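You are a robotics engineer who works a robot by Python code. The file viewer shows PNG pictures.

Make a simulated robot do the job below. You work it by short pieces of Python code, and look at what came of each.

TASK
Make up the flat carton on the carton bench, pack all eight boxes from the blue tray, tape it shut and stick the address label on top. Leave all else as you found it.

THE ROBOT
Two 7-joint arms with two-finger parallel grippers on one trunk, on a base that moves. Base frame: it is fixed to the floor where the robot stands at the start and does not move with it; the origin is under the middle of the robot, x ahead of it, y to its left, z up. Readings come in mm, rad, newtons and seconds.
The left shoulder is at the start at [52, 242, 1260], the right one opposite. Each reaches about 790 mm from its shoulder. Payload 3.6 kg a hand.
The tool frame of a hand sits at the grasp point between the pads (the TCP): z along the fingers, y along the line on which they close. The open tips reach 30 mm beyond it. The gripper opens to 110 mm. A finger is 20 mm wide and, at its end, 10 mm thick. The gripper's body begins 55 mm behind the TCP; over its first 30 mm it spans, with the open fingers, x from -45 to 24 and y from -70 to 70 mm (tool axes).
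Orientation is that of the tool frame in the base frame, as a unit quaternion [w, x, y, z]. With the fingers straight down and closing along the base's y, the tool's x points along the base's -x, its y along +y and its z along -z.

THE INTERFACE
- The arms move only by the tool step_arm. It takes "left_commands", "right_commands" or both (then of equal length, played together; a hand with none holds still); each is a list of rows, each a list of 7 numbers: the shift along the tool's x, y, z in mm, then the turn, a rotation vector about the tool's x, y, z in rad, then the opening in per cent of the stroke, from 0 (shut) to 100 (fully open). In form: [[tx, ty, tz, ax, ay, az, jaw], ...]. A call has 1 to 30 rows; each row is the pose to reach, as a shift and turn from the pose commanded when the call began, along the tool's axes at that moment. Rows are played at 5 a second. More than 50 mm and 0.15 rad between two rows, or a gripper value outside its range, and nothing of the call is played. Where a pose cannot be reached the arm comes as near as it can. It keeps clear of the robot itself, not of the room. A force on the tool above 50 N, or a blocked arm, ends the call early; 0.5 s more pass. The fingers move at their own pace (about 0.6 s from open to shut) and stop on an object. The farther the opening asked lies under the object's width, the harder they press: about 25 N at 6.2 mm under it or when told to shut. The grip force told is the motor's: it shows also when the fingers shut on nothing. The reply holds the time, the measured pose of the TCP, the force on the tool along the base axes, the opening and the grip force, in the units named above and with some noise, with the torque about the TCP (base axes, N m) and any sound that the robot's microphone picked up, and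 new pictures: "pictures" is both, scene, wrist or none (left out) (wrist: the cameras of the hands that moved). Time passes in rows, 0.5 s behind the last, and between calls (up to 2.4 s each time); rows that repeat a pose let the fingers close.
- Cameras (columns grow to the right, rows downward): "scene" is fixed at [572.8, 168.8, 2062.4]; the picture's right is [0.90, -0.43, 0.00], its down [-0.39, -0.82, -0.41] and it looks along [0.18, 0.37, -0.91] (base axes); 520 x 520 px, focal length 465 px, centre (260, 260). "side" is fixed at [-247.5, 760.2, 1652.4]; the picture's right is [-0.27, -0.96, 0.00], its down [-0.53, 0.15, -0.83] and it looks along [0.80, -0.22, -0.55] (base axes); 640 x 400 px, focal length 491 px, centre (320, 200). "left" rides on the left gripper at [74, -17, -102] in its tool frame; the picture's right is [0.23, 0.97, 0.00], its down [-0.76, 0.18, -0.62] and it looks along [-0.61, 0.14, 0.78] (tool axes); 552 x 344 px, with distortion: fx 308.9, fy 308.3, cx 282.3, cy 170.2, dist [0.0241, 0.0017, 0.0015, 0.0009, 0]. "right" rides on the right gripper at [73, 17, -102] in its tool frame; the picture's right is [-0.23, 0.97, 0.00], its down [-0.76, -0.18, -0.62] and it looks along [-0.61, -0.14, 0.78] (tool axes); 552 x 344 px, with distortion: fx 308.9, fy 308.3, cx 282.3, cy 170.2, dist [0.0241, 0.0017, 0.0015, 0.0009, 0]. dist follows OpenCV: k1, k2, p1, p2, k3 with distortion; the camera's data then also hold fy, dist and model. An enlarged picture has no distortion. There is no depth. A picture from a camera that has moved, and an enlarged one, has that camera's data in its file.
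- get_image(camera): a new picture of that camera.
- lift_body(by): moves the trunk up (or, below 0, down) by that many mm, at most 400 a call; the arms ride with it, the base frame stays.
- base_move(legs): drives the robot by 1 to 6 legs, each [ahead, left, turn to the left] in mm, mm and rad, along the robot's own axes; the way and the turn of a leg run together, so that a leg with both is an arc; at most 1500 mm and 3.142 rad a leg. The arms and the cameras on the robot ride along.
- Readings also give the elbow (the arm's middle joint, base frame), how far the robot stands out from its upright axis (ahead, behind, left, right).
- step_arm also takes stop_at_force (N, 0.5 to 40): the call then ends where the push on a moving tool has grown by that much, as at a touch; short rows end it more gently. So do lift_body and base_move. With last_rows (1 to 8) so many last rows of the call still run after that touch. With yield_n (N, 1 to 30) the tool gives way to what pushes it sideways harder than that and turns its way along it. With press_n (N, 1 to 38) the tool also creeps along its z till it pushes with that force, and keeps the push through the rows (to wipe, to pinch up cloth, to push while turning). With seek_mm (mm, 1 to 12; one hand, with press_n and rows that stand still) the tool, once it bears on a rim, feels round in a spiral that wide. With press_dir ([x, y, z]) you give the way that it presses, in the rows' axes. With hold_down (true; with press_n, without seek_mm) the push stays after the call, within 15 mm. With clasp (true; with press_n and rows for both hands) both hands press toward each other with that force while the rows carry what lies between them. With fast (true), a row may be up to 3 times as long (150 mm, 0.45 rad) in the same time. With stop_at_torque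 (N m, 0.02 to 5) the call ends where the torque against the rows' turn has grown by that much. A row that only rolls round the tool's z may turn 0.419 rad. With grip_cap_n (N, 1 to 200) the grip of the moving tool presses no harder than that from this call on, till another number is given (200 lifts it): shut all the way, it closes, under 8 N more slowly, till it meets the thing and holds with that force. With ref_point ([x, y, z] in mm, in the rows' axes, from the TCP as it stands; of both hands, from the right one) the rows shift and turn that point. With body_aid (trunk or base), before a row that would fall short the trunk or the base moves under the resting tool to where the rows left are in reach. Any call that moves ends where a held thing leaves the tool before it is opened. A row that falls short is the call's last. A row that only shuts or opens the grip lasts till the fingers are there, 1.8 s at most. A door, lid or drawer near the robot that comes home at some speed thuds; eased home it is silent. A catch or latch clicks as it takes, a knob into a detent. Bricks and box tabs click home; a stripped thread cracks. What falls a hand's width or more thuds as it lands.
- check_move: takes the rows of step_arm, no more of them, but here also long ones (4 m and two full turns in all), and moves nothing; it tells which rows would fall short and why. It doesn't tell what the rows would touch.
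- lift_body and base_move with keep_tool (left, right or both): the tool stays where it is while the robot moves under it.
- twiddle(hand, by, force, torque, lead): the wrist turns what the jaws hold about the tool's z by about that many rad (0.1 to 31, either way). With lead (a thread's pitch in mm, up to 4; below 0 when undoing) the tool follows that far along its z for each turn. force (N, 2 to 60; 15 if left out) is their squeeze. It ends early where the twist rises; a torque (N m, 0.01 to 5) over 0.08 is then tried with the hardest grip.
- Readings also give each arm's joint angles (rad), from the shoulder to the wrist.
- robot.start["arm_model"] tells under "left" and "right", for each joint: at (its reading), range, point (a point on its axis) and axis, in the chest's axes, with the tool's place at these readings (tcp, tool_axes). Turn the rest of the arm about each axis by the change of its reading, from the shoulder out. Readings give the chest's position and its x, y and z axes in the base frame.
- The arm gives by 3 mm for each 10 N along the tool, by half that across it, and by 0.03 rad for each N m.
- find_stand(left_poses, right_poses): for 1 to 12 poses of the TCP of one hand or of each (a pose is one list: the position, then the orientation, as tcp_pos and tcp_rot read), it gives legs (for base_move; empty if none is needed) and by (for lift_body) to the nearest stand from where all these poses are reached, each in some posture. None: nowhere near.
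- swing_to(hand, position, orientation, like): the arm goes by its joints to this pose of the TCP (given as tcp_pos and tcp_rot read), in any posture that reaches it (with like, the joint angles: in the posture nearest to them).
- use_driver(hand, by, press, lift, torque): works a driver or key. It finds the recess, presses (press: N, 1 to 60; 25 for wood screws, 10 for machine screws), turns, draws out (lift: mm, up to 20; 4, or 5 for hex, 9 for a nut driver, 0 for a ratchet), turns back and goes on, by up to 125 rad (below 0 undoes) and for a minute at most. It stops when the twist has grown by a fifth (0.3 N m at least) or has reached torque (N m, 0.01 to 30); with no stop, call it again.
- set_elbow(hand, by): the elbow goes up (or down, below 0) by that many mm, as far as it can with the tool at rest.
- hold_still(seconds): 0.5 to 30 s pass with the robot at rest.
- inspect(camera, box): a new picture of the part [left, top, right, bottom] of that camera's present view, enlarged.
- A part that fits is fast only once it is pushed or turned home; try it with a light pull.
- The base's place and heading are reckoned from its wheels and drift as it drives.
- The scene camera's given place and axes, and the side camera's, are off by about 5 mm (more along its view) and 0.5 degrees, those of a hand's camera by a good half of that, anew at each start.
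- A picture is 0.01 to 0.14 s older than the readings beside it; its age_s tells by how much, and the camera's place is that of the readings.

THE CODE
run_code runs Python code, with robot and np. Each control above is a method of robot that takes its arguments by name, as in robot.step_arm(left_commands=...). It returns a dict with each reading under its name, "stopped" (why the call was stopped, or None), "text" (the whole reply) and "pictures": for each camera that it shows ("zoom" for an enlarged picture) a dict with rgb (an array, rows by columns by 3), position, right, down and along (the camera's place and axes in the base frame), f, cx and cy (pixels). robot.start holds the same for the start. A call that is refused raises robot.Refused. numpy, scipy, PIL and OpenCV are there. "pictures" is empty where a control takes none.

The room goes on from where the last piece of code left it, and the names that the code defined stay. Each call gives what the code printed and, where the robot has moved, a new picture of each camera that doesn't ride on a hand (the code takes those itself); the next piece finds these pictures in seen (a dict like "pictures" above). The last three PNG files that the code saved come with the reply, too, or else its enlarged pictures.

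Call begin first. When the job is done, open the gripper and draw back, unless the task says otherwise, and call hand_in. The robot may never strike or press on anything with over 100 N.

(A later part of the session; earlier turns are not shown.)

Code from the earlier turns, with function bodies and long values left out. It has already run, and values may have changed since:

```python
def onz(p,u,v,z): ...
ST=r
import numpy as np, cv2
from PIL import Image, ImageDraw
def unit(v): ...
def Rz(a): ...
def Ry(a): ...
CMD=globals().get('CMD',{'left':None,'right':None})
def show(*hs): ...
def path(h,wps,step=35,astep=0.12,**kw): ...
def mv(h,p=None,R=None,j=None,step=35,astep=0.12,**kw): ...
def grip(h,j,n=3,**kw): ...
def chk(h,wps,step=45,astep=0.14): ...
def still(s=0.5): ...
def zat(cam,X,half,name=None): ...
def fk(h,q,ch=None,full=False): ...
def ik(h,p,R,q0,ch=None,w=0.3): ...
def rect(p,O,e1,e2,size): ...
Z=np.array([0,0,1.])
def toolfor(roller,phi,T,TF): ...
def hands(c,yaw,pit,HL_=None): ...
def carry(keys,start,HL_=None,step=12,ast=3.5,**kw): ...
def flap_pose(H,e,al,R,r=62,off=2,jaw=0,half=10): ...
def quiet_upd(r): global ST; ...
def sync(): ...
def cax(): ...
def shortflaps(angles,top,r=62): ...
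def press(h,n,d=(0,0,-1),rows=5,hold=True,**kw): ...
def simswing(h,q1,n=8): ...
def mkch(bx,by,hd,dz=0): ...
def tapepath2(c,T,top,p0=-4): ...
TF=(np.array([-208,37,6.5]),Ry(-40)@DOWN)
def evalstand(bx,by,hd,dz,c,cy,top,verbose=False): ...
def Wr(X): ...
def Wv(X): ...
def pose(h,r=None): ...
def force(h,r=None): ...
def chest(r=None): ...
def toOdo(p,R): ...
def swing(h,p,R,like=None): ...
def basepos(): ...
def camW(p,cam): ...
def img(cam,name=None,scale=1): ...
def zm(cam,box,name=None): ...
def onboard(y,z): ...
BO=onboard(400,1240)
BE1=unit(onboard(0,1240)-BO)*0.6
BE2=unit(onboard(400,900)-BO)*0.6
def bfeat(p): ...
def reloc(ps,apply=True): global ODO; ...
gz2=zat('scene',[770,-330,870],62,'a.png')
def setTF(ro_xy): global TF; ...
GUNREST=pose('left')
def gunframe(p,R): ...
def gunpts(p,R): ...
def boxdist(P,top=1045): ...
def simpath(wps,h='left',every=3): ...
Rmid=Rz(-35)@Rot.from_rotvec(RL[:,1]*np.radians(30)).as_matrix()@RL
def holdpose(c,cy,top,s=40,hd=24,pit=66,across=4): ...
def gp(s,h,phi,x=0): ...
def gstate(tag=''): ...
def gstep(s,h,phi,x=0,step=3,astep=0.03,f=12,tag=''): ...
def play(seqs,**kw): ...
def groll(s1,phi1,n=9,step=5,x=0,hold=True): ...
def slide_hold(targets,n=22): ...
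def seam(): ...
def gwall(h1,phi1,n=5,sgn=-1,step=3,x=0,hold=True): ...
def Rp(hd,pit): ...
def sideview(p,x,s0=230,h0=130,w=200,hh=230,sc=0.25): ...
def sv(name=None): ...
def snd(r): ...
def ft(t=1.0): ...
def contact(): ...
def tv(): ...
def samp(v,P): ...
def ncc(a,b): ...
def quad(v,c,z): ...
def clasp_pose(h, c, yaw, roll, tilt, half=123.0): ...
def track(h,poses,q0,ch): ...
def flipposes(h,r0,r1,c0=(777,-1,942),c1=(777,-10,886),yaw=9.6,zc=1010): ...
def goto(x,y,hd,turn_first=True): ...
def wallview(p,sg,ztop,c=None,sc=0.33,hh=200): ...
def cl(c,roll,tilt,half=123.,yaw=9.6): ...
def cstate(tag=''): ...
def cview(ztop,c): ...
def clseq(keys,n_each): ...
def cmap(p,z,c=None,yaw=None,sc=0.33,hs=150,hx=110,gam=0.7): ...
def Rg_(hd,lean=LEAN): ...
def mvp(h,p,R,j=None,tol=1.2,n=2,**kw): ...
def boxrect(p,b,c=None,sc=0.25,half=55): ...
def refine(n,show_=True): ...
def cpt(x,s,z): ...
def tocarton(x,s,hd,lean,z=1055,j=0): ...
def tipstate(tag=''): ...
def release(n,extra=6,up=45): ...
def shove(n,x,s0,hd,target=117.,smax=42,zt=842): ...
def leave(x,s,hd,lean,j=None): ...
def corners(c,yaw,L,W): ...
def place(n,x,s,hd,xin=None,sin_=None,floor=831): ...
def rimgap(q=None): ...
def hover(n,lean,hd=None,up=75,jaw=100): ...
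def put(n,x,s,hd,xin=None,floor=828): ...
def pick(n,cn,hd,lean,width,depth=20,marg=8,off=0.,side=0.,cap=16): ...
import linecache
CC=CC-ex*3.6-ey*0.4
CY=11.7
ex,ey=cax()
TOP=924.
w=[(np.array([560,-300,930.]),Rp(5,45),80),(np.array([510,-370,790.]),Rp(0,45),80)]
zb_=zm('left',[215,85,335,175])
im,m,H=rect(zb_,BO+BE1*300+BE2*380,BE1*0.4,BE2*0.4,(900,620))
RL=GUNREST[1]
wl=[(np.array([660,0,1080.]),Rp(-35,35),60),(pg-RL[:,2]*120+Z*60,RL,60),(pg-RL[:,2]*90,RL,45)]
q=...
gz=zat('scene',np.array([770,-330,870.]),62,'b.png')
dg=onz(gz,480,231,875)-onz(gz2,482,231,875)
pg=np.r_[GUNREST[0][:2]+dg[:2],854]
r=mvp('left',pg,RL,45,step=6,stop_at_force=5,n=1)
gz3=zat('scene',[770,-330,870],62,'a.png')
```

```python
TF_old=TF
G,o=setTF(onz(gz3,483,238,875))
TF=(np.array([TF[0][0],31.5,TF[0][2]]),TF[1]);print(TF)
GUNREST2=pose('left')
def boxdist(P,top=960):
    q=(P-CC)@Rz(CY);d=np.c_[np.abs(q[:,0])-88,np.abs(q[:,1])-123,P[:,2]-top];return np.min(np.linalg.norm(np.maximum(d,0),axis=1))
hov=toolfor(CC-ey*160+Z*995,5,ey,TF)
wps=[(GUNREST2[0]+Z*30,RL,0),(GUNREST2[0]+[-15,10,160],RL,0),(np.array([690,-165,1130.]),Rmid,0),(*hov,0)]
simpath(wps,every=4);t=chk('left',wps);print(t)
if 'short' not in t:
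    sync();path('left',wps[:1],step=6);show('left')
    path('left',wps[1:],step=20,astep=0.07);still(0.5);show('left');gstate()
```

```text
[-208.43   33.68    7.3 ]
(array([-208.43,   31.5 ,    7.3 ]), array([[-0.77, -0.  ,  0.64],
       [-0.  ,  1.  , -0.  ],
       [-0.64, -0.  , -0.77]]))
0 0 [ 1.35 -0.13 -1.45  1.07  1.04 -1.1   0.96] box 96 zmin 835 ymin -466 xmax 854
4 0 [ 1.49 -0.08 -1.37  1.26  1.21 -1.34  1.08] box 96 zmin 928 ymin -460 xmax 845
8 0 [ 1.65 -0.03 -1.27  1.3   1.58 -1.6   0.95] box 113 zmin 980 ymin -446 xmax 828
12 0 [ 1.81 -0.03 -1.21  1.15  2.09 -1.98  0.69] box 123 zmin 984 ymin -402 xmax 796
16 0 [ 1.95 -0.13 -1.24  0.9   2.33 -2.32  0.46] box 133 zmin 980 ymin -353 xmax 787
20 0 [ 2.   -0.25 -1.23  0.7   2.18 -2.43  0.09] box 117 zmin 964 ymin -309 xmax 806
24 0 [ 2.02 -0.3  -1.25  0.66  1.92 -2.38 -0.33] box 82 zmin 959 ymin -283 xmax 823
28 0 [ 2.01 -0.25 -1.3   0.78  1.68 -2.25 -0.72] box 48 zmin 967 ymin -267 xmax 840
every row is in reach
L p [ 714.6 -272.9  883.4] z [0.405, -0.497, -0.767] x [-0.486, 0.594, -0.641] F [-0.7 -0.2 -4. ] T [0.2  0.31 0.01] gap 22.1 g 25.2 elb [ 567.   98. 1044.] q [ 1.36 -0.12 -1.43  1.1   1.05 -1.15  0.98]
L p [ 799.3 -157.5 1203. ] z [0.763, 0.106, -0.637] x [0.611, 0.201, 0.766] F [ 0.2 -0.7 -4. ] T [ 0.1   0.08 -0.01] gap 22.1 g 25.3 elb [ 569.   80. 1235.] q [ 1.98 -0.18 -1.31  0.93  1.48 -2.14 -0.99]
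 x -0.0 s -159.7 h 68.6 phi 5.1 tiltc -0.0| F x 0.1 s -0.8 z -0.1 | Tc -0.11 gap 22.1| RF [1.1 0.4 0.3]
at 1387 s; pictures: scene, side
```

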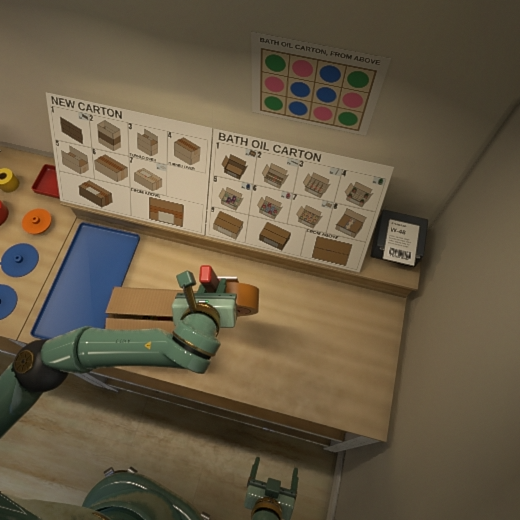

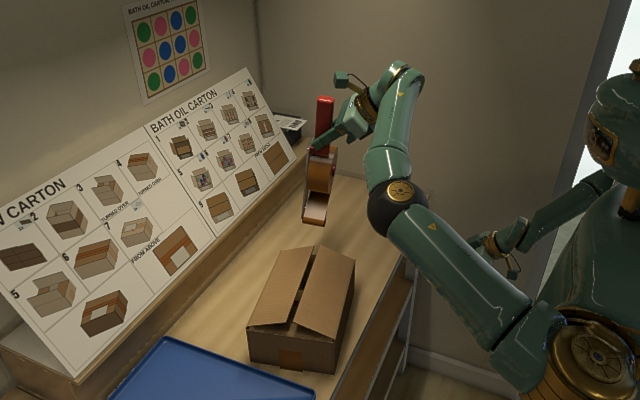

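```python
ph,Rh=holdpose(CC,CY,TOP,s=45)
wps=[(np.array([500,-320,830.]),Rp(0,50),80),(np.array([580,-200,960.]),Rp(25,60),80),(ph+Z*55-Rh[:,2]*[1,1,0]*110,Rh,80),(ph+Z*55,Rh,80)]
t=chk('right',wps+[(ph,Rh)]);print(t)
if 'short' not in t:
    for w in wps: path('right',[w],step=25);show('right')
    sync();r=path('right',[(ph+Z*2,Rh,80)],step=4,stop_at_force=14);show('right')
    press('right',24);show('right')
zat('side',cpt(0,0,930),70,'a.png');img('right','c.png',1.5);
```

```text
every row is in reach
R p [ 501.2 -320.4  831.8] z [0.769, 0.0, -0.64] x [-0.64, -0.001, -0.769] F [-0.7 -0.3  1.3] T [-0.01  0.02 -0.03] gap 87.7 g 0.0 elb [ 171. -530. 1047.] q [ 0.51  1.27 -1.17  2.41  0.15 -1.09  1.66]
R p [ 578.6 -200.7  961.1] z [0.79, 0.365, -0.492] x [-0.445, -0.21, -0.87] F [-0.7 -0.3 -0.4] T [0.   0.01 0.02] gap 87.7 g 0.0 elb [ 266. -514. 1034.] q [ 0.96  1.03 -1.15  2.47  0.65 -1.06  1.18]
R p [ 661.7  -18.1 1000.9] z [0.742, 0.533, -0.407] x [-0.327, -0.242, -0.914] F [ 0.6 -0.4 -0.2] T [ 0.   -0.05 -0.03] gap 87.7 g 0.1 elb [ 418. -384.  995.] q [ 1.15  0.37 -1.23  2.09  0.69 -1.19  1.11]
R p [ 741.8   41.6 1002.7] z [0.743, 0.536, -0.401] x [-0.32, -0.243, -0.916] F [-0.3  0.1  0. ] T [-0.01  0.01 -0.01] gap 87.7 g 0.0 elb [ 460. -310. 1017.] q [ 1.26  0.12 -1.25  1.67  0.68 -1.02  0.99]
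R p [744.1  42.2 949.2] z [0.747, 0.531, -0.4] x [-0.329, -0.227, -0.917] F [-0.2 -1.1  5. ] T [ 0.06 -0.1  -0.03] gap 87.8 g 0.1 elb [ 449. -308.  993.] q [ 1.17  0.12 -1.3   1.59  0.55 -0.89  0.98]
R p [742.3  42.2 943.6] z [0.752, 0.539, -0.38] x [-0.31, -0.22, -0.925] F [-0.5  0.2 22.8] T [ 0.24 -0.47  0.  ] gap 87.7 g 0.1 elb [ 443. -310.  984.] q [ 1.14  0.11 -1.3   1.58  0.49 -0.85  0.98]
at 1399 s; pictures: scene, side, a.png, c.png
```

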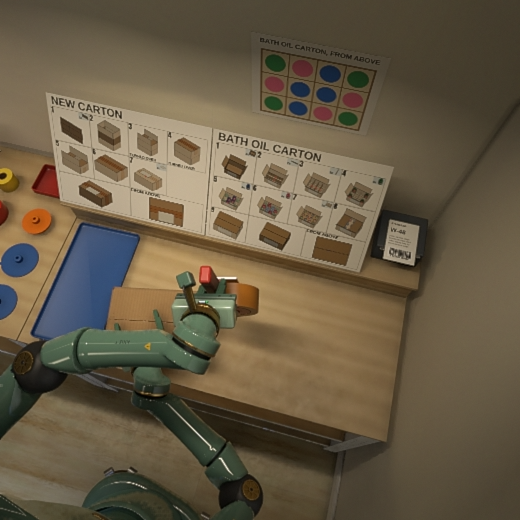

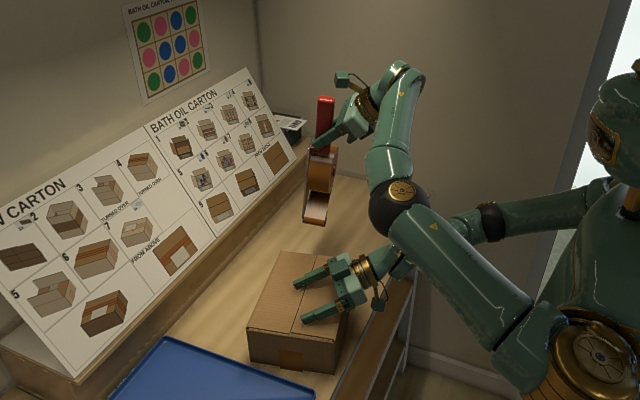

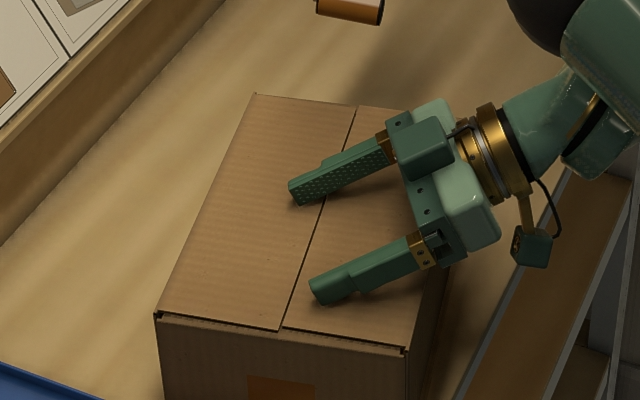

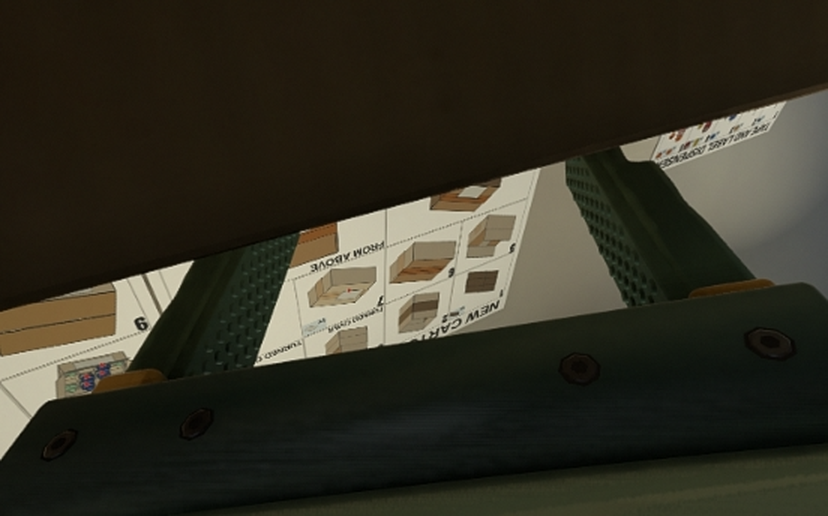

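```python
cb=zat('side',cpt(0,0,930),70);pl=img('left')
Image.fromarray(np.vstack([cmap(cb,TOP),cmap(pl,TOP)])).save('a.png')
CMD['left']=None
wps=[(*gp(-160,30,-2),0),(*gp(-152,-42,-3),0)]
t=chk('left',wps+[(*gp(-133,-42,-3),0)]);print(t)
if 'short' not in t:
    path('left',wps,step=12,stop_at_force=5);still(0.5);gstate()
zat('scene',cpt(0,-140,900),40,'b.png');img('left','c.png',1.5);
```

```text
every row is in reach
 x 1.4 s -154.1 h -42.0 phi -2.7 tiltc 0.2| F x 0.8 s -0.0 z -0.8 | Tc -0.04 gap 22.1| RF [ 0.2 -0.2 23.3]
at 1405 s; pictures: scene, side, a.png, b.png, c.png
```

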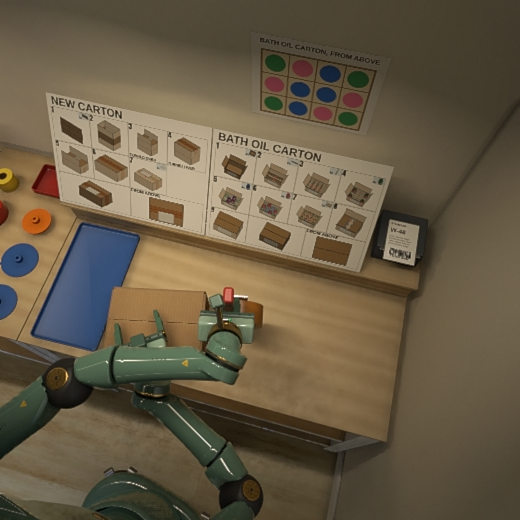

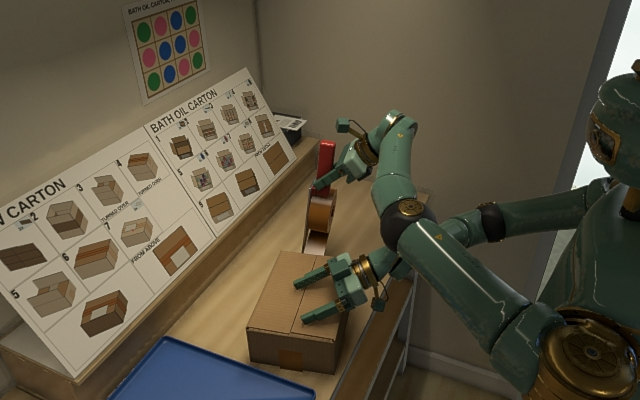

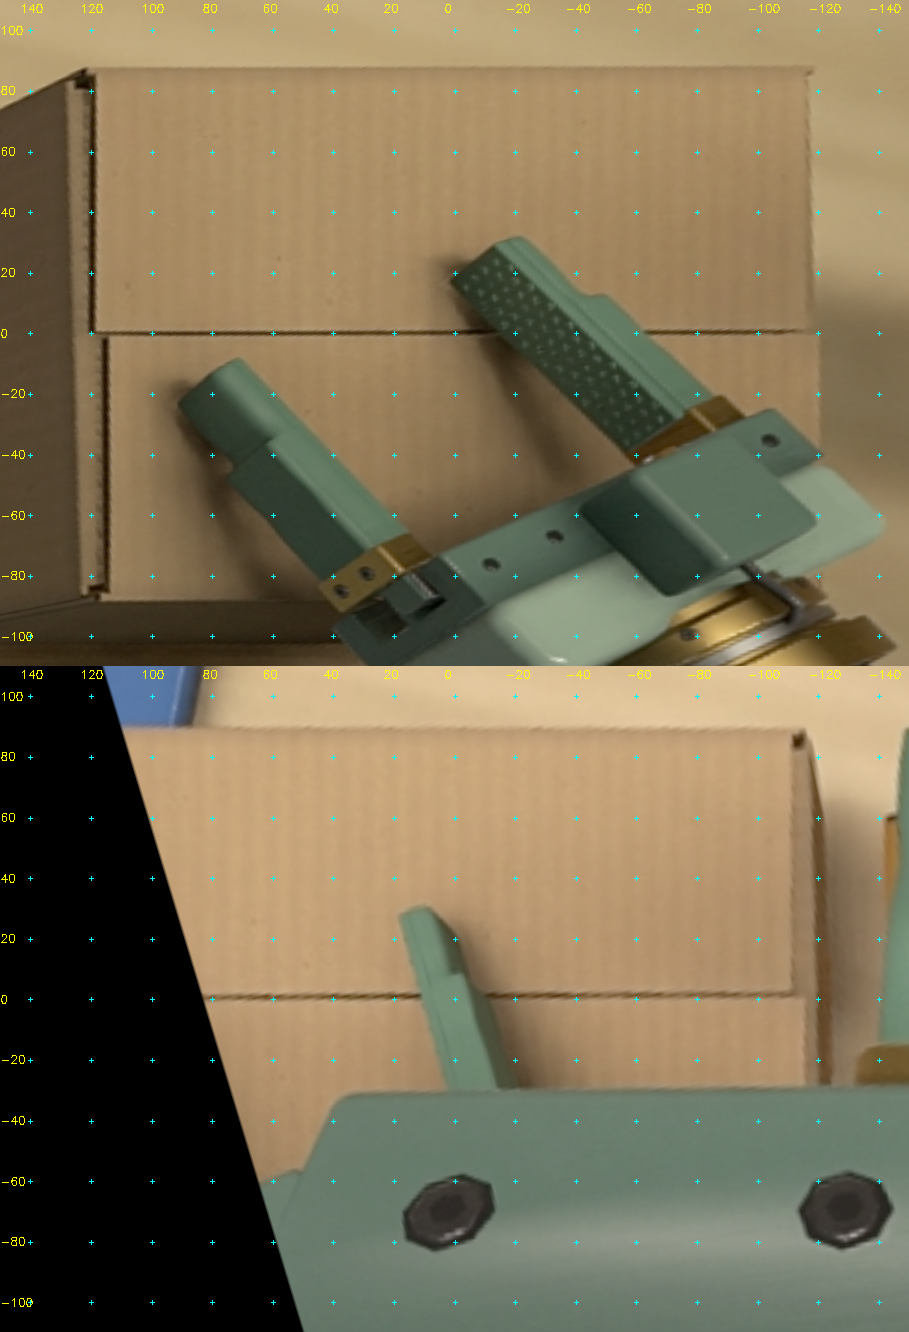

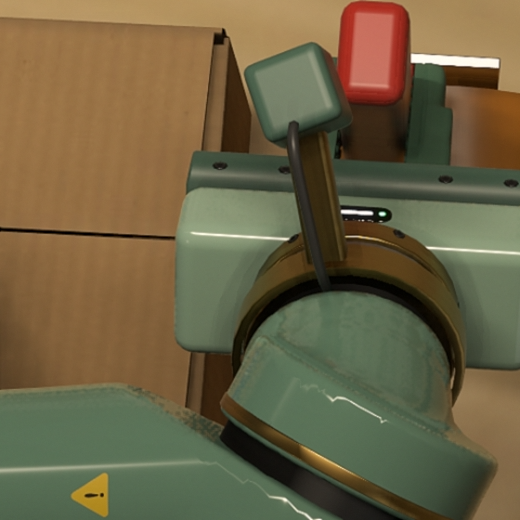

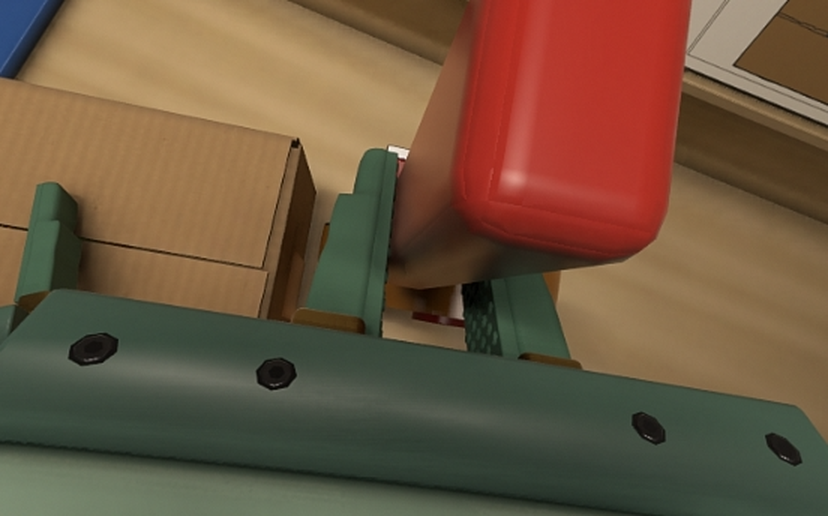

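```python
CC=CC+ex*0.8
sync();mvp('left',*gp(-145,-40,-3),0,step=4);gstate()
r=path('left',[(*gp(-124,-40,-3),0)],step=1.5,stop_at_force=3);still(0.5);gstate()
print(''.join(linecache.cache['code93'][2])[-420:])
```

```text
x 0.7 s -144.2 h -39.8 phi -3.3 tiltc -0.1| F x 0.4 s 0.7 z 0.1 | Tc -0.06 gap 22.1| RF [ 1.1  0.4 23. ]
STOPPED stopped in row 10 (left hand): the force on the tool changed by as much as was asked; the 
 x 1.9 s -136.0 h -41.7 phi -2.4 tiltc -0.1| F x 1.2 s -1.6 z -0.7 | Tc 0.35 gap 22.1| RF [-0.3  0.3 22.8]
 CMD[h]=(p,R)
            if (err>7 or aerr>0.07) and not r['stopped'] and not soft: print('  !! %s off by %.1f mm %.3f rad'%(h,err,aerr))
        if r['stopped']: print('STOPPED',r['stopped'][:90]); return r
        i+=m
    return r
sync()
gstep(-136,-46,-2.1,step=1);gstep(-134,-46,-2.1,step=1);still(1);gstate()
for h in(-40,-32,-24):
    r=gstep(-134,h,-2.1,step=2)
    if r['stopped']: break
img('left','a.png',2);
at 1409 s; pictures: scene, side
```

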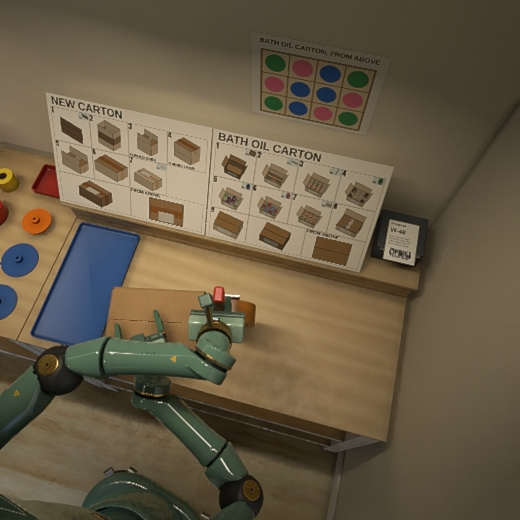

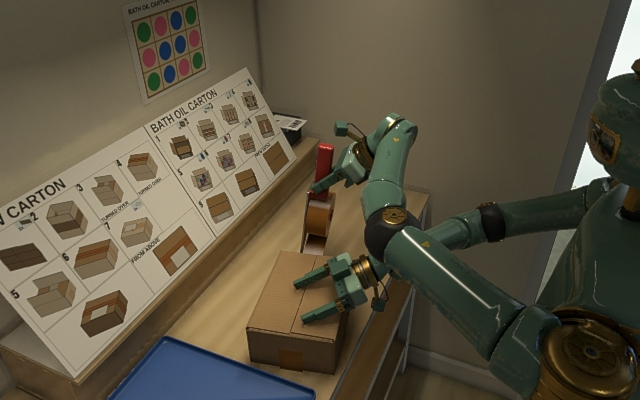

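```python
sync()
for s_ in (-134,-132,-130.5,-129):
    gstep(s_,-41,-2.4,step=1);F,T,_=ft(0.8);fs=F@ey;print('   Fs',round(fs,1))
    if fs<-4.7: break
S1=s_
for h in(-35,-27,-19,-12):
    r=gstep(S1,h,-2.4,step=2)
    if r['stopped']: break
```

```text
-134,-41,-2.4 x 0.2 s -137.4 h -40.3 phi -1.9 tiltc -0.2| F x 0.5 s -4.2 z 0.8 | Tc 0.73 gap 22.1| RF [-0.3  0.8 23.1]
   Fs -3.2
-132,-41,-2.4 x 0.4 s -135.4 h -40.6 phi -1.8 tiltc -0.3| F x 0.3 s -5.4 z 0.9 | Tc 0.91 gap 22.1| RF [ 0.6  0.7 24. ]
   Fs -4.8
-132,-35,-2.4 x 0.5 s -134.7 h -35.4 phi -1.9 tiltc -0.1| F x -0.3 s -3.5 z -0.5 | Tc 0.83 gap 22.1| RF [ 0.2 -0.4 23. ]
-132,-27,-2.4 x -0.1 s -134.6 h -27.0 phi -1.9 tiltc -0.1| F x -0.7 s -4.9 z -0.8 | Tc 0.80 gap 22.0| RF [ 0.2 -0.2 24. ]
-132,-19,-2.4 x 0.6 s -136.2 h -18.9 phi -1.8 tiltc -0.2| F x 0.3 s -4.2 z -0.9 | Tc 0.82 gap 22.0| RF [ 0.3  0.5 23.3]
-132,-12,-2.4 x 0.2 s -136.0 h -11.6 phi -1.9 tiltc -0.1| F x 0.6 s -4.4 z 0.0 | Tc 0.81 gap 22.0| RF [ 0.1 -0.1 23.3]
at 1417 s; pictures: scene, side
```

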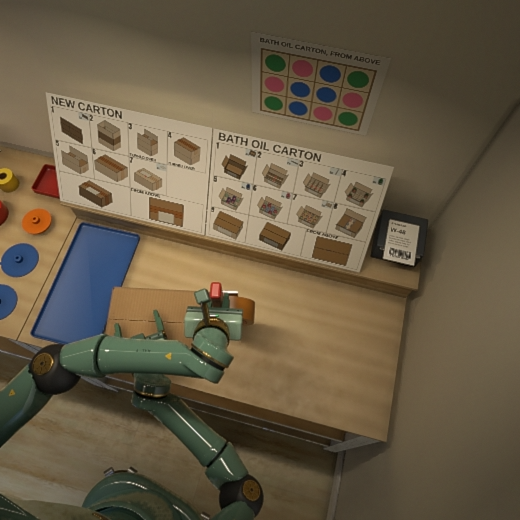

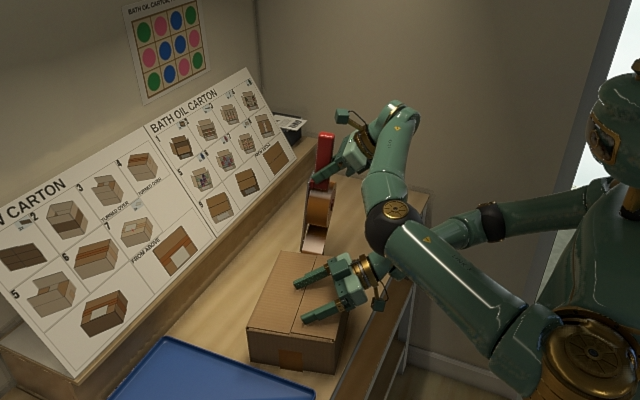

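```python
print(ST['text'][-500:])
z=zm('left',[150,100,310,220]);Image.fromarray(np.clip((z['rgb']/255.)**0.7*255,0,255).astype(np.uint8)).resize((1104,694)).save('a.png')
zat('side',cpt(0,-135,930),40,'b.png');zat('scene',cpt(0,-130,880),35,'c.png');
```

```text
_gap: 87.7
right_gripper_force: 0.1
right_joint angles: [1.14, 0.115, -1.295, 1.587, 0.489, -0.848, 0.976]
right_elbow: [519.9, 140.5, 983.2]
left joints allow a turn about the tool's z of: [1.92, -4.189]
trunk travel left (down, up): [-272.0, 491.0]
robot x, y, heading: [96.3, 136.3, 0.632]
stands out: [687.0, 278.0, 303.0, 312.0]
chest position: [146.9, 175.3, 1159.1]
chest axes: [[0.7958, 0.5802, -0.1735], [-0.589, 0.8081, 0.001], [0.1408, 0.1014, 0.9848]]
stops so far: 1, the hardest at 51 N
at 1417 s; pictures: a.png, b.png, c.png
```

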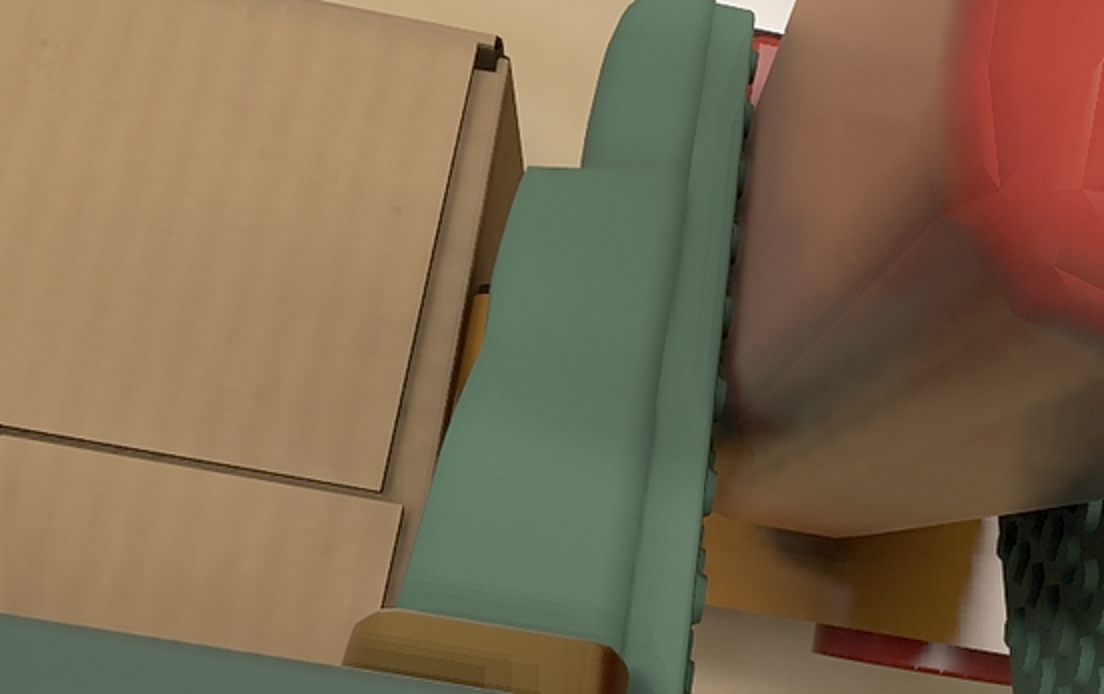

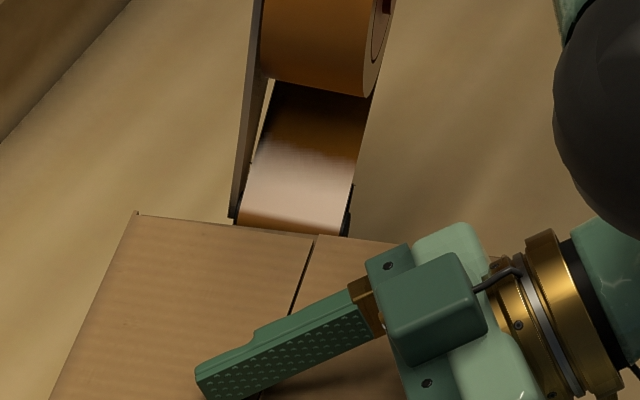

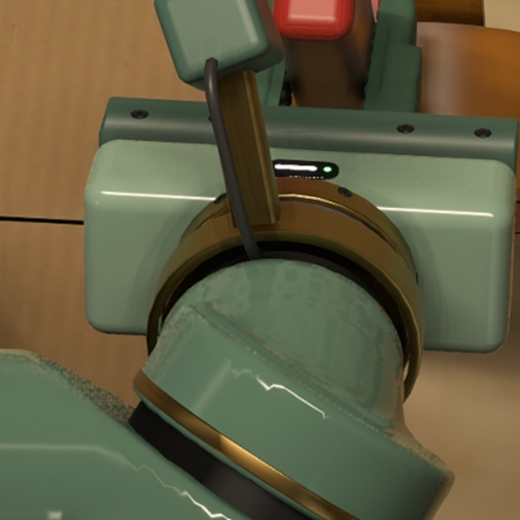

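```python
zs_=zat('side',cpt(0,-135,930),40)
def onplane(p,u,v,P0,n):
    d=p['along']+p['right']*(u-p['cx'])/p['f']+p['down']*(v-p['cy'])/p['f'];t=((P0-p['position'])@n)/(d@n);X=p['position']+d*t
    return np.r_[((X-CC)@Rz(CY))[:2],X[2]-TOP].round(1)
for uv in((238,224),(340,234),(232,217),(349,232)): print('side',onplane(zs_,*uv,cpt(0,-125,0),ey))
print('seam end',onplane(zs_,316,235,np.array([0,0,TOP]),Z))
print('left cam roller far end',[onplane(z,484/2,290/2,np.array([0,0,TOP+h]),Z) for h in(0,-5,-12)],'seam',onplane(z,390/2,497/2,np.array([0,0,TOP]),Z))
print('roll',[onplane(zs_,*uv,cpt(0,-140,0),ey) for uv in((262,72),(364,95))])
```

```text
side [  38.8 -125.    -5.6]
side [ -10.1 -125.    -3.2]
side [  41.5 -125.    -1.9]
side [ -14.4 -125.    -1.3]
seam end [  -0.3 -118.3    0. ]
left cam roller far end [array([  40.5, -124.7,    0. ]), array([  41.7, -124.1,   -5. ]), array([  43.4, -123.4,  -12. ])] seam [   0.6 -116.2    0. ]
roll [array([  28.7, -140. ,   73.1]), array([ -18.6, -140. ,   67.4])]
at 1417 s; pictures: 1352_zoom.png
```

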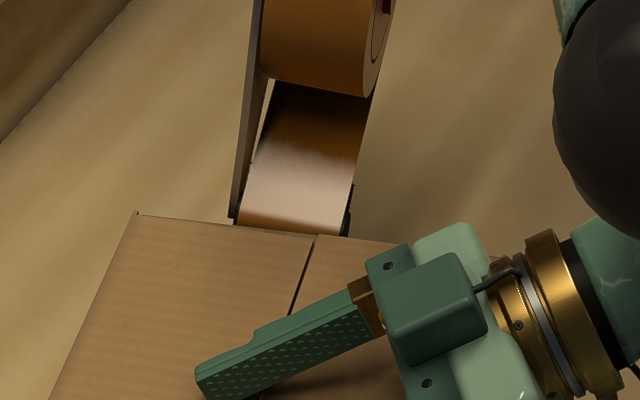

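```python
for s_ in (-138,-144,-152,-160):
    r=gstep(s_,-10,-2.4,step=2,f=6)
    if r['stopped']: break
z=zm('left',[150,100,310,220]);Image.fromarray(np.clip((z['rgb']/255.)**0.7*255,0,255).astype(np.uint8)).resize((1104,694)).save('a.png')
zs_=zat('side',cpt(0,-135,930),40,'b.png');
```

```text
-138,-10,-2.4 x 0.6 s -135.1 h -9.1 phi -3.0 tiltc -0.1| F x -0.3 s -0.2 z -0.1 | Tc 0.18 gap 22.0| RF [ 0.4 -0.3 23.2]
-144,-10,-2.4 x -1.1 s -141.7 h -8.0 phi -3.5 tiltc -0.1| F x -0.2 s 0.7 z -0.4 | Tc -0.03 gap 22.0| RF [ 0.1  0.8 22.8]
-152,-10,-2.4 x 0.0 s -148.7 h -9.7 phi -3.4 tiltc -0.1| F x -0.2 s -0.0 z -0.8 | Tc -0.08 gap 22.0| RF [ 1.   0.4 23.3]
-160,-10,-2.4 x -0.4 s -157.5 h -8.7 phi -3.3 tiltc -0.1| F x 0.1 s -0.0 z -0.5 | Tc -0.08 gap 22.0| RF [ 0.4  0.  22.9]
at 1422 s; pictures: scene, side, a.png, b.png
```

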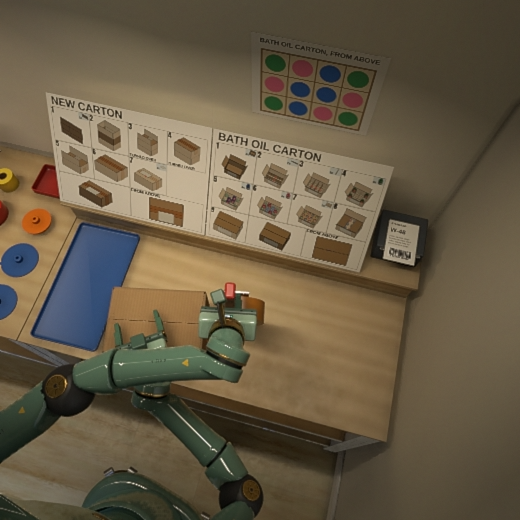

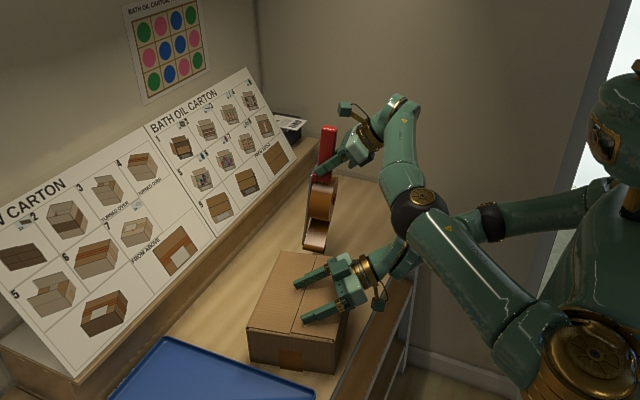

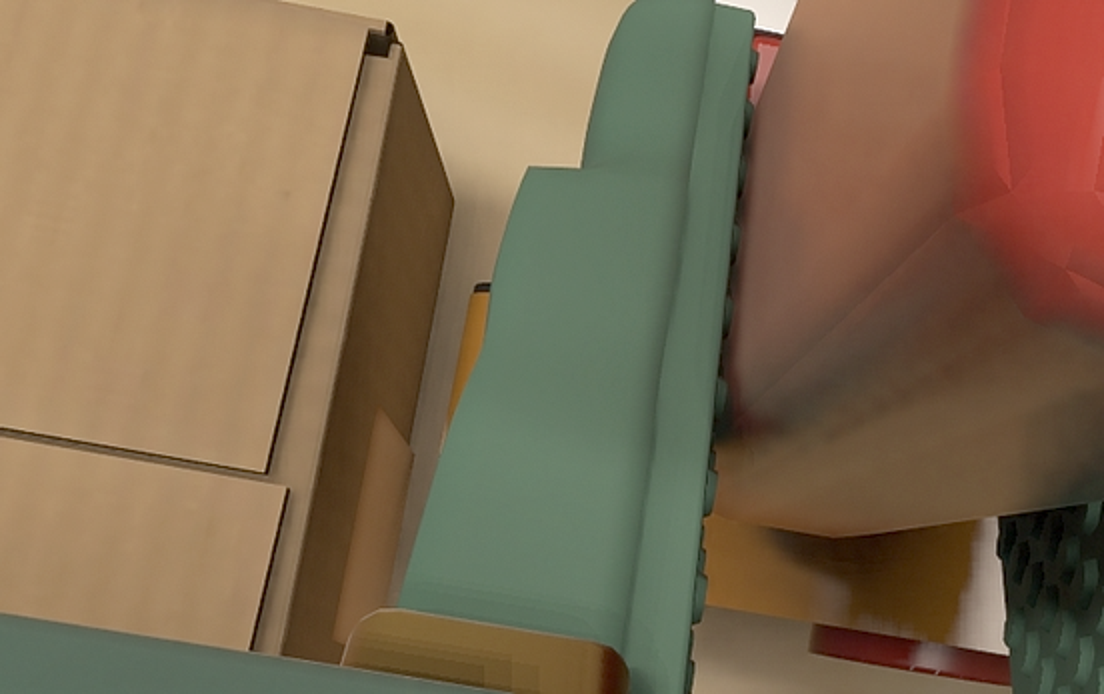

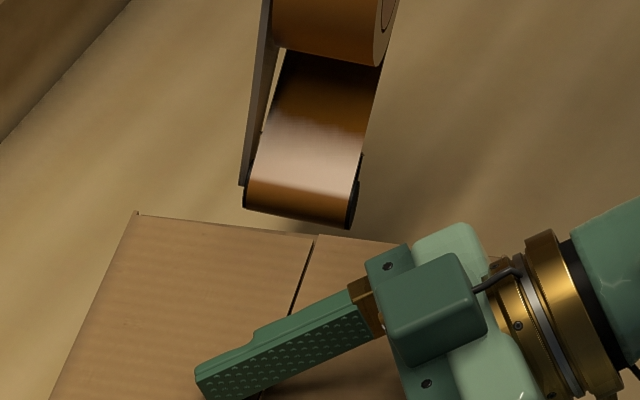

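```python
TF=(TF[0],Ry(-3.9)@TF[1])
gstate('new model')
CMD['left']=None
mvp('left',*gp(-150,5,-2.5),0,step=4,astep=0.02);gstate()
zs_=zat('side',cpt(0,-135,940),40,'b.png')
def mark(p,pts,name):
    im=p['rgb'].copy()
    for X in pts:
        d=X-p['position'];u=p['cx']+p['f']*(d@p['right'])/(d@p['along']);v=p['cy']+p['f']*(d@p['down'])/(d@p['along'])
        cv2.drawMarker(im,(int(round(u)),int(round(v))),(0,255,255),cv2.MARKER_CROSS,9,1)
    Image.fromarray(im).resize((int(im.shape[1]*1.6),int(im.shape[0]*1.6))).save(name)
o,G=gunframe(*pose('left'));vd=unit((zs_['position']-o)-G[:,2]*((zs_['position']-o)@G[:,2]))
mark(zs_,[o+vd*12+G[:,2]*k for k in(-24,0,24)]+[o+G@[-105.5,62,k]+vd*53 for k in(-24,24)]+[cpt(0,s_,TOP) for s_ in(-118,-90)],'a.png')
```

```text
new model x 13.7 s -157.4 h -7.7 phi -3.4 tiltc -4.0| F x 0.1 s -0.0 z -0.5 | Tc -0.08 gap 22.0| RF [ 0.4  0.  22.9]
 x -0.6 s -150.9 h 5.9 phi -2.5 tiltc -0.1| F x 0.3 s 0.3 z 0.1 | Tc -0.05 gap 22.0| RF [ 0.1 -0.9 24.3]
at 1424 s; pictures: scene, side, b.png, a.png
```

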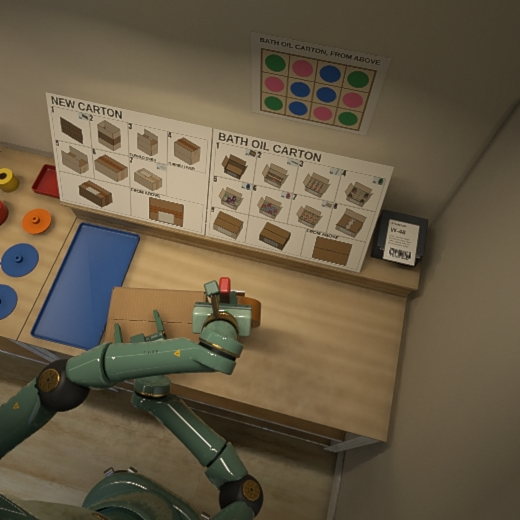

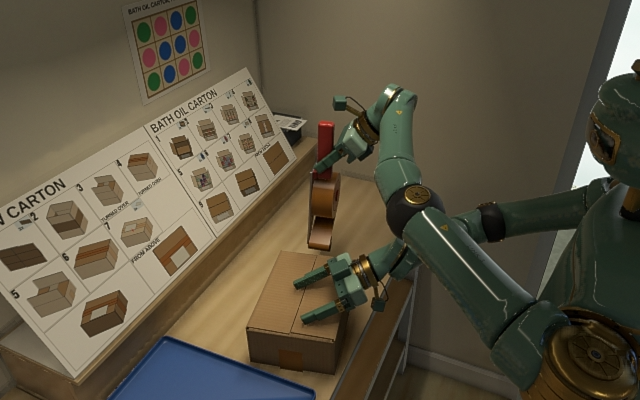

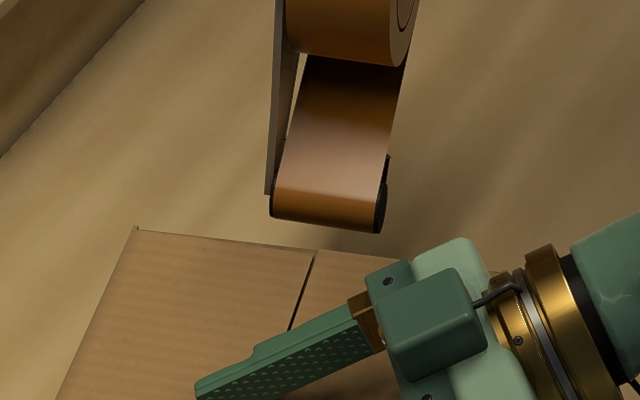

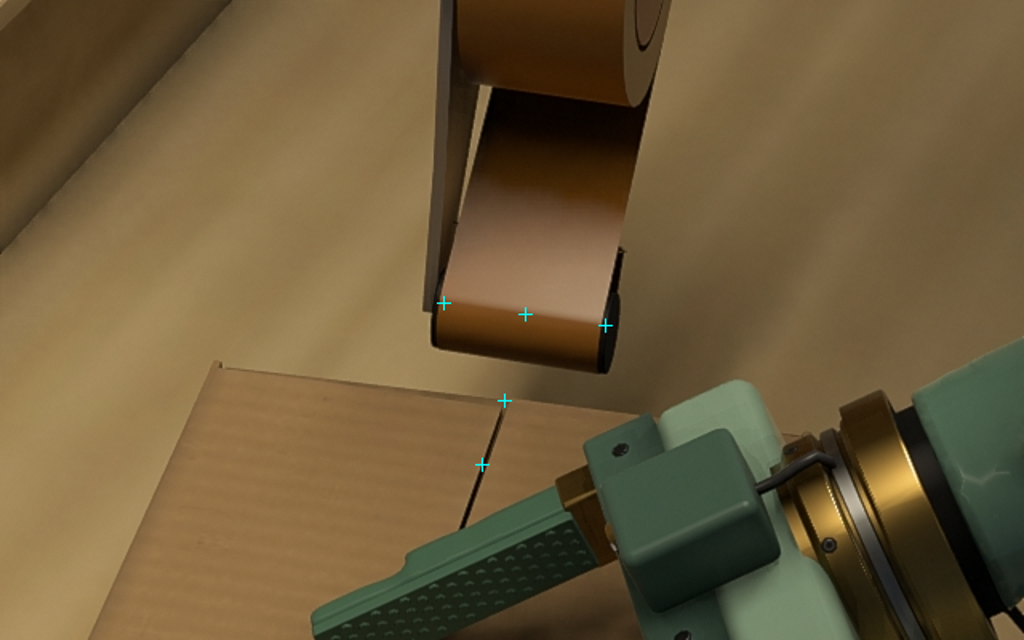

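```python
mvp('left',*gp(-145,-41,-4),0,step=4);gstate()
for s_ in (-136,-133,-131,-129.5,-128,-126.5):
    gstep(s_,-41,-4,step=1);F,T,_=ft(1.0);fs=F@ey;print('   Fs',round(fs,1),'Tc',round(Wv(ST['left_torque'])@ex,2))
    if fs<-5.7 or ST['left_finger_gap']>23: break
S1=s_
for h in(-36,-30):
    r=gstep(S1,h,-4,step=2)
```

```text
x -0.4 s -146.2 h -40.2 phi -3.6 tiltc -0.0| F x -0.1 s -1.0 z -1.2 | Tc -0.06 gap 22.0| RF [-0.9 -0.8 23.4]
-136,-41,-4 x -0.8 s -137.0 h -42.0 phi -3.6 tiltc -0.0| F x 0.2 s -0.1 z 0.4 | Tc -0.05 gap 22.0| RF [-0.2 -0.3 23.9]
   Fs -0.2 Tc 0.07
-133,-41,-4 x -1.0 s -136.7 h -41.4 phi -3.1 tiltc 0.0| F x -0.5 s -2.1 z 0.5 | Tc 0.36 gap 22.0| RF [-0.1  0.6 22.5]
   Fs -3.4 Tc -0.42
-131,-41,-4 x -1.8 s -136.3 h -41.0 phi -2.8 tiltc 0.2| F x -0.3 s -3.0 z 0.5 | Tc 0.63 gap 22.0| RF [ 0.9 -0.8 22.9]
   Fs -3.3 Tc -0.67
  >> heard: rip
-129.5,-41,-4 x -2.0 s -137.9 h -42.4 phi -2.5 tiltc -0.0| F x 0.1 s -5.2 z 0.3 | Tc 0.80 gap 22.0| RF [ 0.   0.1 23.2]
   Fs -4.6 Tc -0.81
-128,-41,-4 x -1.2 s -136.4 h -42.9 phi -2.4 tiltc 0.1| F x 0.2 s -4.2 z 0.3 | Tc 0.83 gap 22.0| RF [-0.3  1.4 22.6]
   Fs -4.7 Tc -0.86
-126.5,-41,-4 x 0.7 s -135.4 h -43.0 phi -2.1 tiltc -0.0| F x 0.1 s -5.2 z 0.6 | Tc 1.04 gap 22.1| RF [-0.2  0.1 23.5]
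   Fs -5.2 Tc -0.98
  >> heard: rip
-126.5,-36,-4 x -1.7 s -134.2 h -36.9 phi -2.2 tiltc 0.1| F x 0.4 s -4.6 z -1.0 | Tc 0.92 gap 22.1| RF [-0.5 -1.  24.1]
-126.5,-30,-4 x 0.9 s -134.3 h -31.6 phi -2.2 tiltc 0.1| F x -0.0 s -4.3 z -0.3 | Tc 0.89 gap 22.1| RF [-0.1  0.1 23.7]
at 1441 s; pictures: scene, side
```

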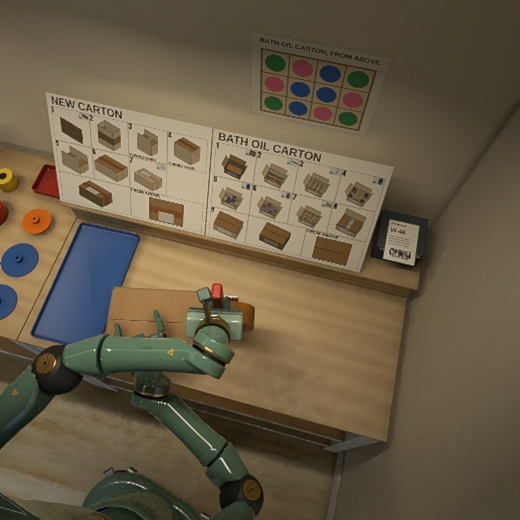

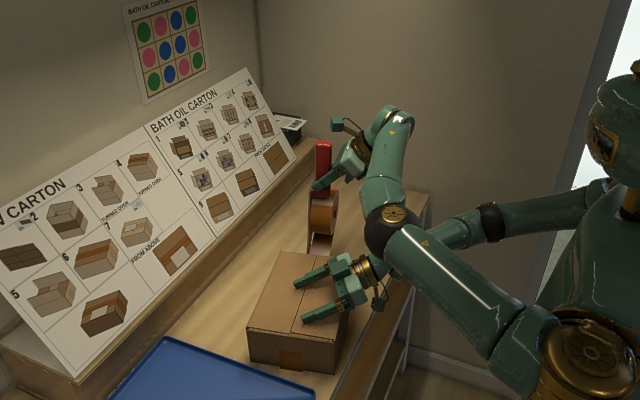

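```python
for s,h,phi in [(-126.5,-22,-4),(-126.5,-12,-4),(-126.5,-4,-3),(-126,1,-2),(-124.5,5,0),(-122,8,2),(-118,10,5),(-113,11,8),(-106,11,10)]:
    r=gstep(s,h,phi,step=2)
    if r['stopped'] or force('left')[2]>16: break
zs_=zat('side',cpt(0,-115,930),40,'b.png');
z=zm('left',[120,80,310,220]);Image.fromarray(np.clip((z['rgb']/255.)**0.7*255,0,255).astype(np.uint8)).resize((1104,694)).save('a.png')
```

```text
-126.5,-22,-4 x 0.8 s -134.3 h -23.6 phi -2.3 tiltc 0.0| F x -0.0 s -3.4 z -0.8 | Tc 0.90 gap 22.1| RF [ 0.4 -0.7 23.8]
  >> heard: rip
-126.5,-12,-4 x -2.5 s -134.3 h -13.2 phi -2.3 tiltc 0.1| F x 0.3 s -4.1 z -0.6 | Tc 0.93 gap 22.1| RF [-0.5  1.  23.5]
-126.5,-4,-3 x -1.4 s -133.7 h -5.0 phi -1.2 tiltc 0.4| F x -0.1 s -4.4 z -0.2 | Tc 0.83 gap 22.2| RF [-0.   0.8 23.2]
-126,1,-2 x 0.7 s -132.9 h 0.3 phi -0.6 tiltc -0.2| F x 0.3 s -4.2 z 1.0 | Tc 0.94 gap 22.2| RF [-0.7  0.1 23.1]
  >> heard: rip
-124.5,5,0 x 0.1 s -127.7 h 5.4 phi 0.8 tiltc -0.1| F x 0.7 s -3.3 z 4.0 | Tc 0.58 gap 22.2| RF [ 0.6  0.1 23.2]
-122,8,2 x -0.4 s -126.3 h 8.6 phi 2.9 tiltc 0.2| F x 0.1 s -3.1 z 2.8 | Tc 0.52 gap 22.2| RF [-0.8 -0.  22.9]
-118,10,5 x -1.1 s -124.0 h 12.0 phi 6.3 tiltc -0.0| F x 0.0 s -3.8 z 4.9 | Tc 0.71 gap 22.1| RF [ 0.1  1.  22.4]
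-113,11,8 x -1.0 s -112.2 h 13.3 phi 7.8 tiltc 0.2| F x -0.7 s 0.3 z 5.6 | Tc -0.15 gap 21.8| RF [-1.   0.4 21.8]
-106,11,10 x -0.7 s -106.8 h 13.8 phi 10.3 tiltc 0.2| F x -0.3 s -1.4 z 6.5 | Tc 0.01 gap 21.8| RF [ 0.4  0.3 23.1]
at 1456 s; pictures: scene, side, b.png, a.png
```

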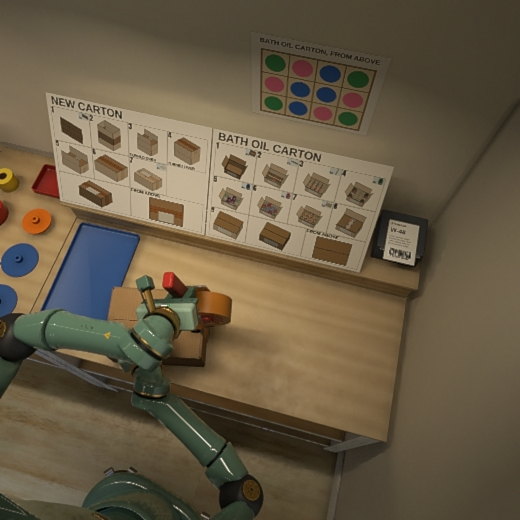

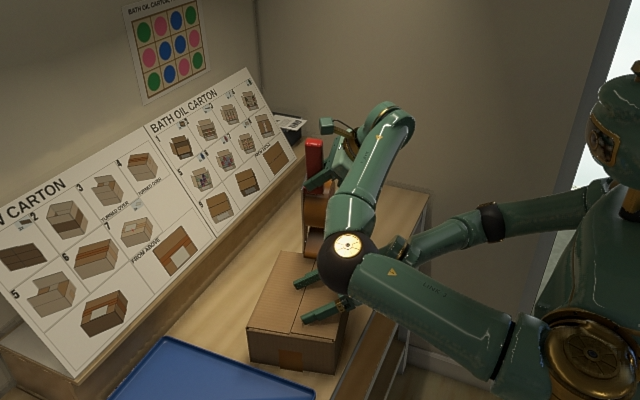

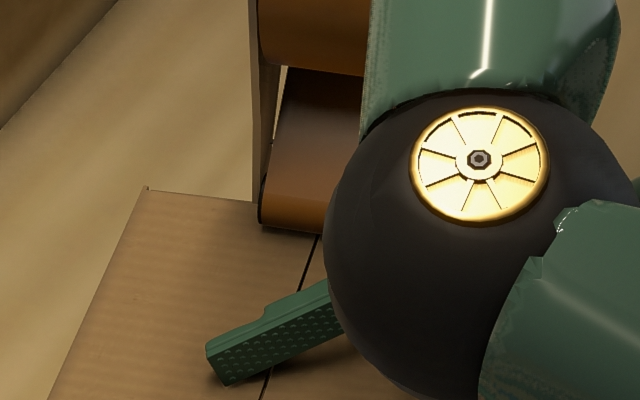

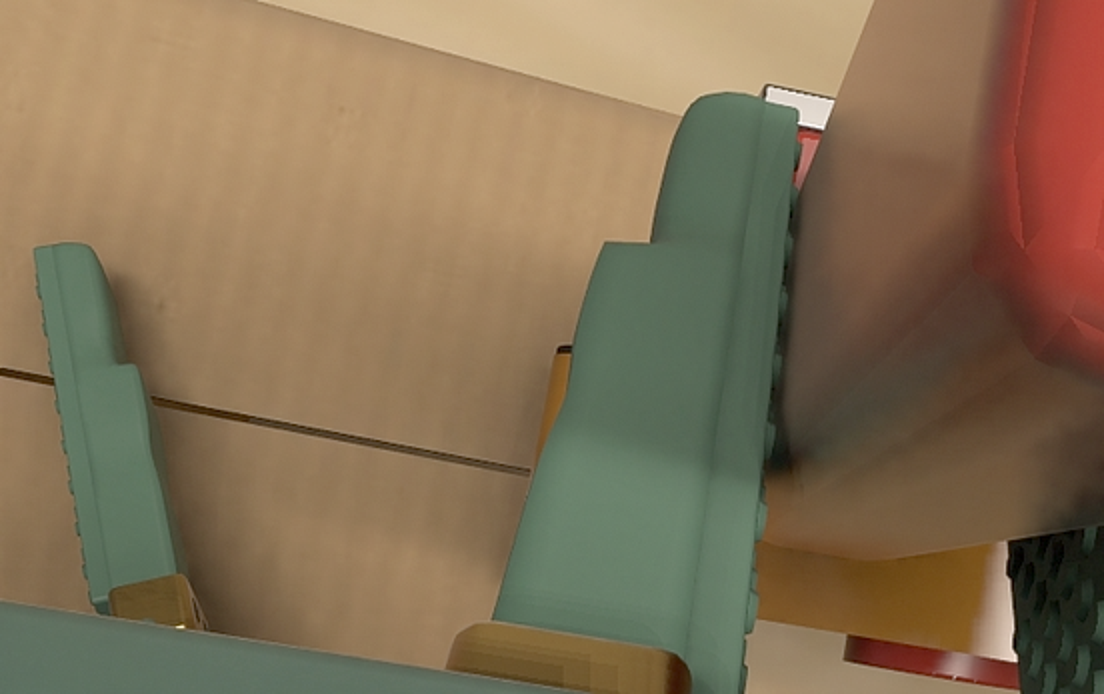

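```python
groll(-62,10,step=3)
slide_hold([holdpose(CC,CY,TOP,s=35,hd=14,across=-50),holdpose(CC,CY,TOP,s=0,hd=5,across=-52)],n=20)
gstate()
pl=img('left','b.png',1.5);cb=zat('side',cpt(0,0,930),70,'c.png');Image.fromarray(np.vstack([cmap(cb,TOP),cmap(pl,TOP)])).save('a.png')
```

```text
>> heard: rip, rip
roll x -1.3 s -62.6 h 12.9 phi 10.3 tiltc -0.2| F x 0.0 s -1.7 z 8.4 | Tc 0.12 gap 21.8| RF [-0.  -1.2 22.1]
R p [695.1  -5.3 946.7] z [0.873, 0.269, -0.408] x [-0.39, -0.119, -0.913] F [ 0.7  1.  20.5] T [ 0.27 -0.39  0.  ] gap 87.8 g 0.0 elb [ 401. -303.  931.] q [ 0.92  0.13 -1.18  1.88  0.34 -1.4   1.28]
 x -1.6 s -61.8 h 12.8 phi 10.3 tiltc -0.1| F x -0.1 s -0.7 z 9.9 | Tc 0.14 gap 21.8| RF [ 0.7  1.  20.5]
at 1463 s; pictures: scene, side, b.png, c.png, a.png
```

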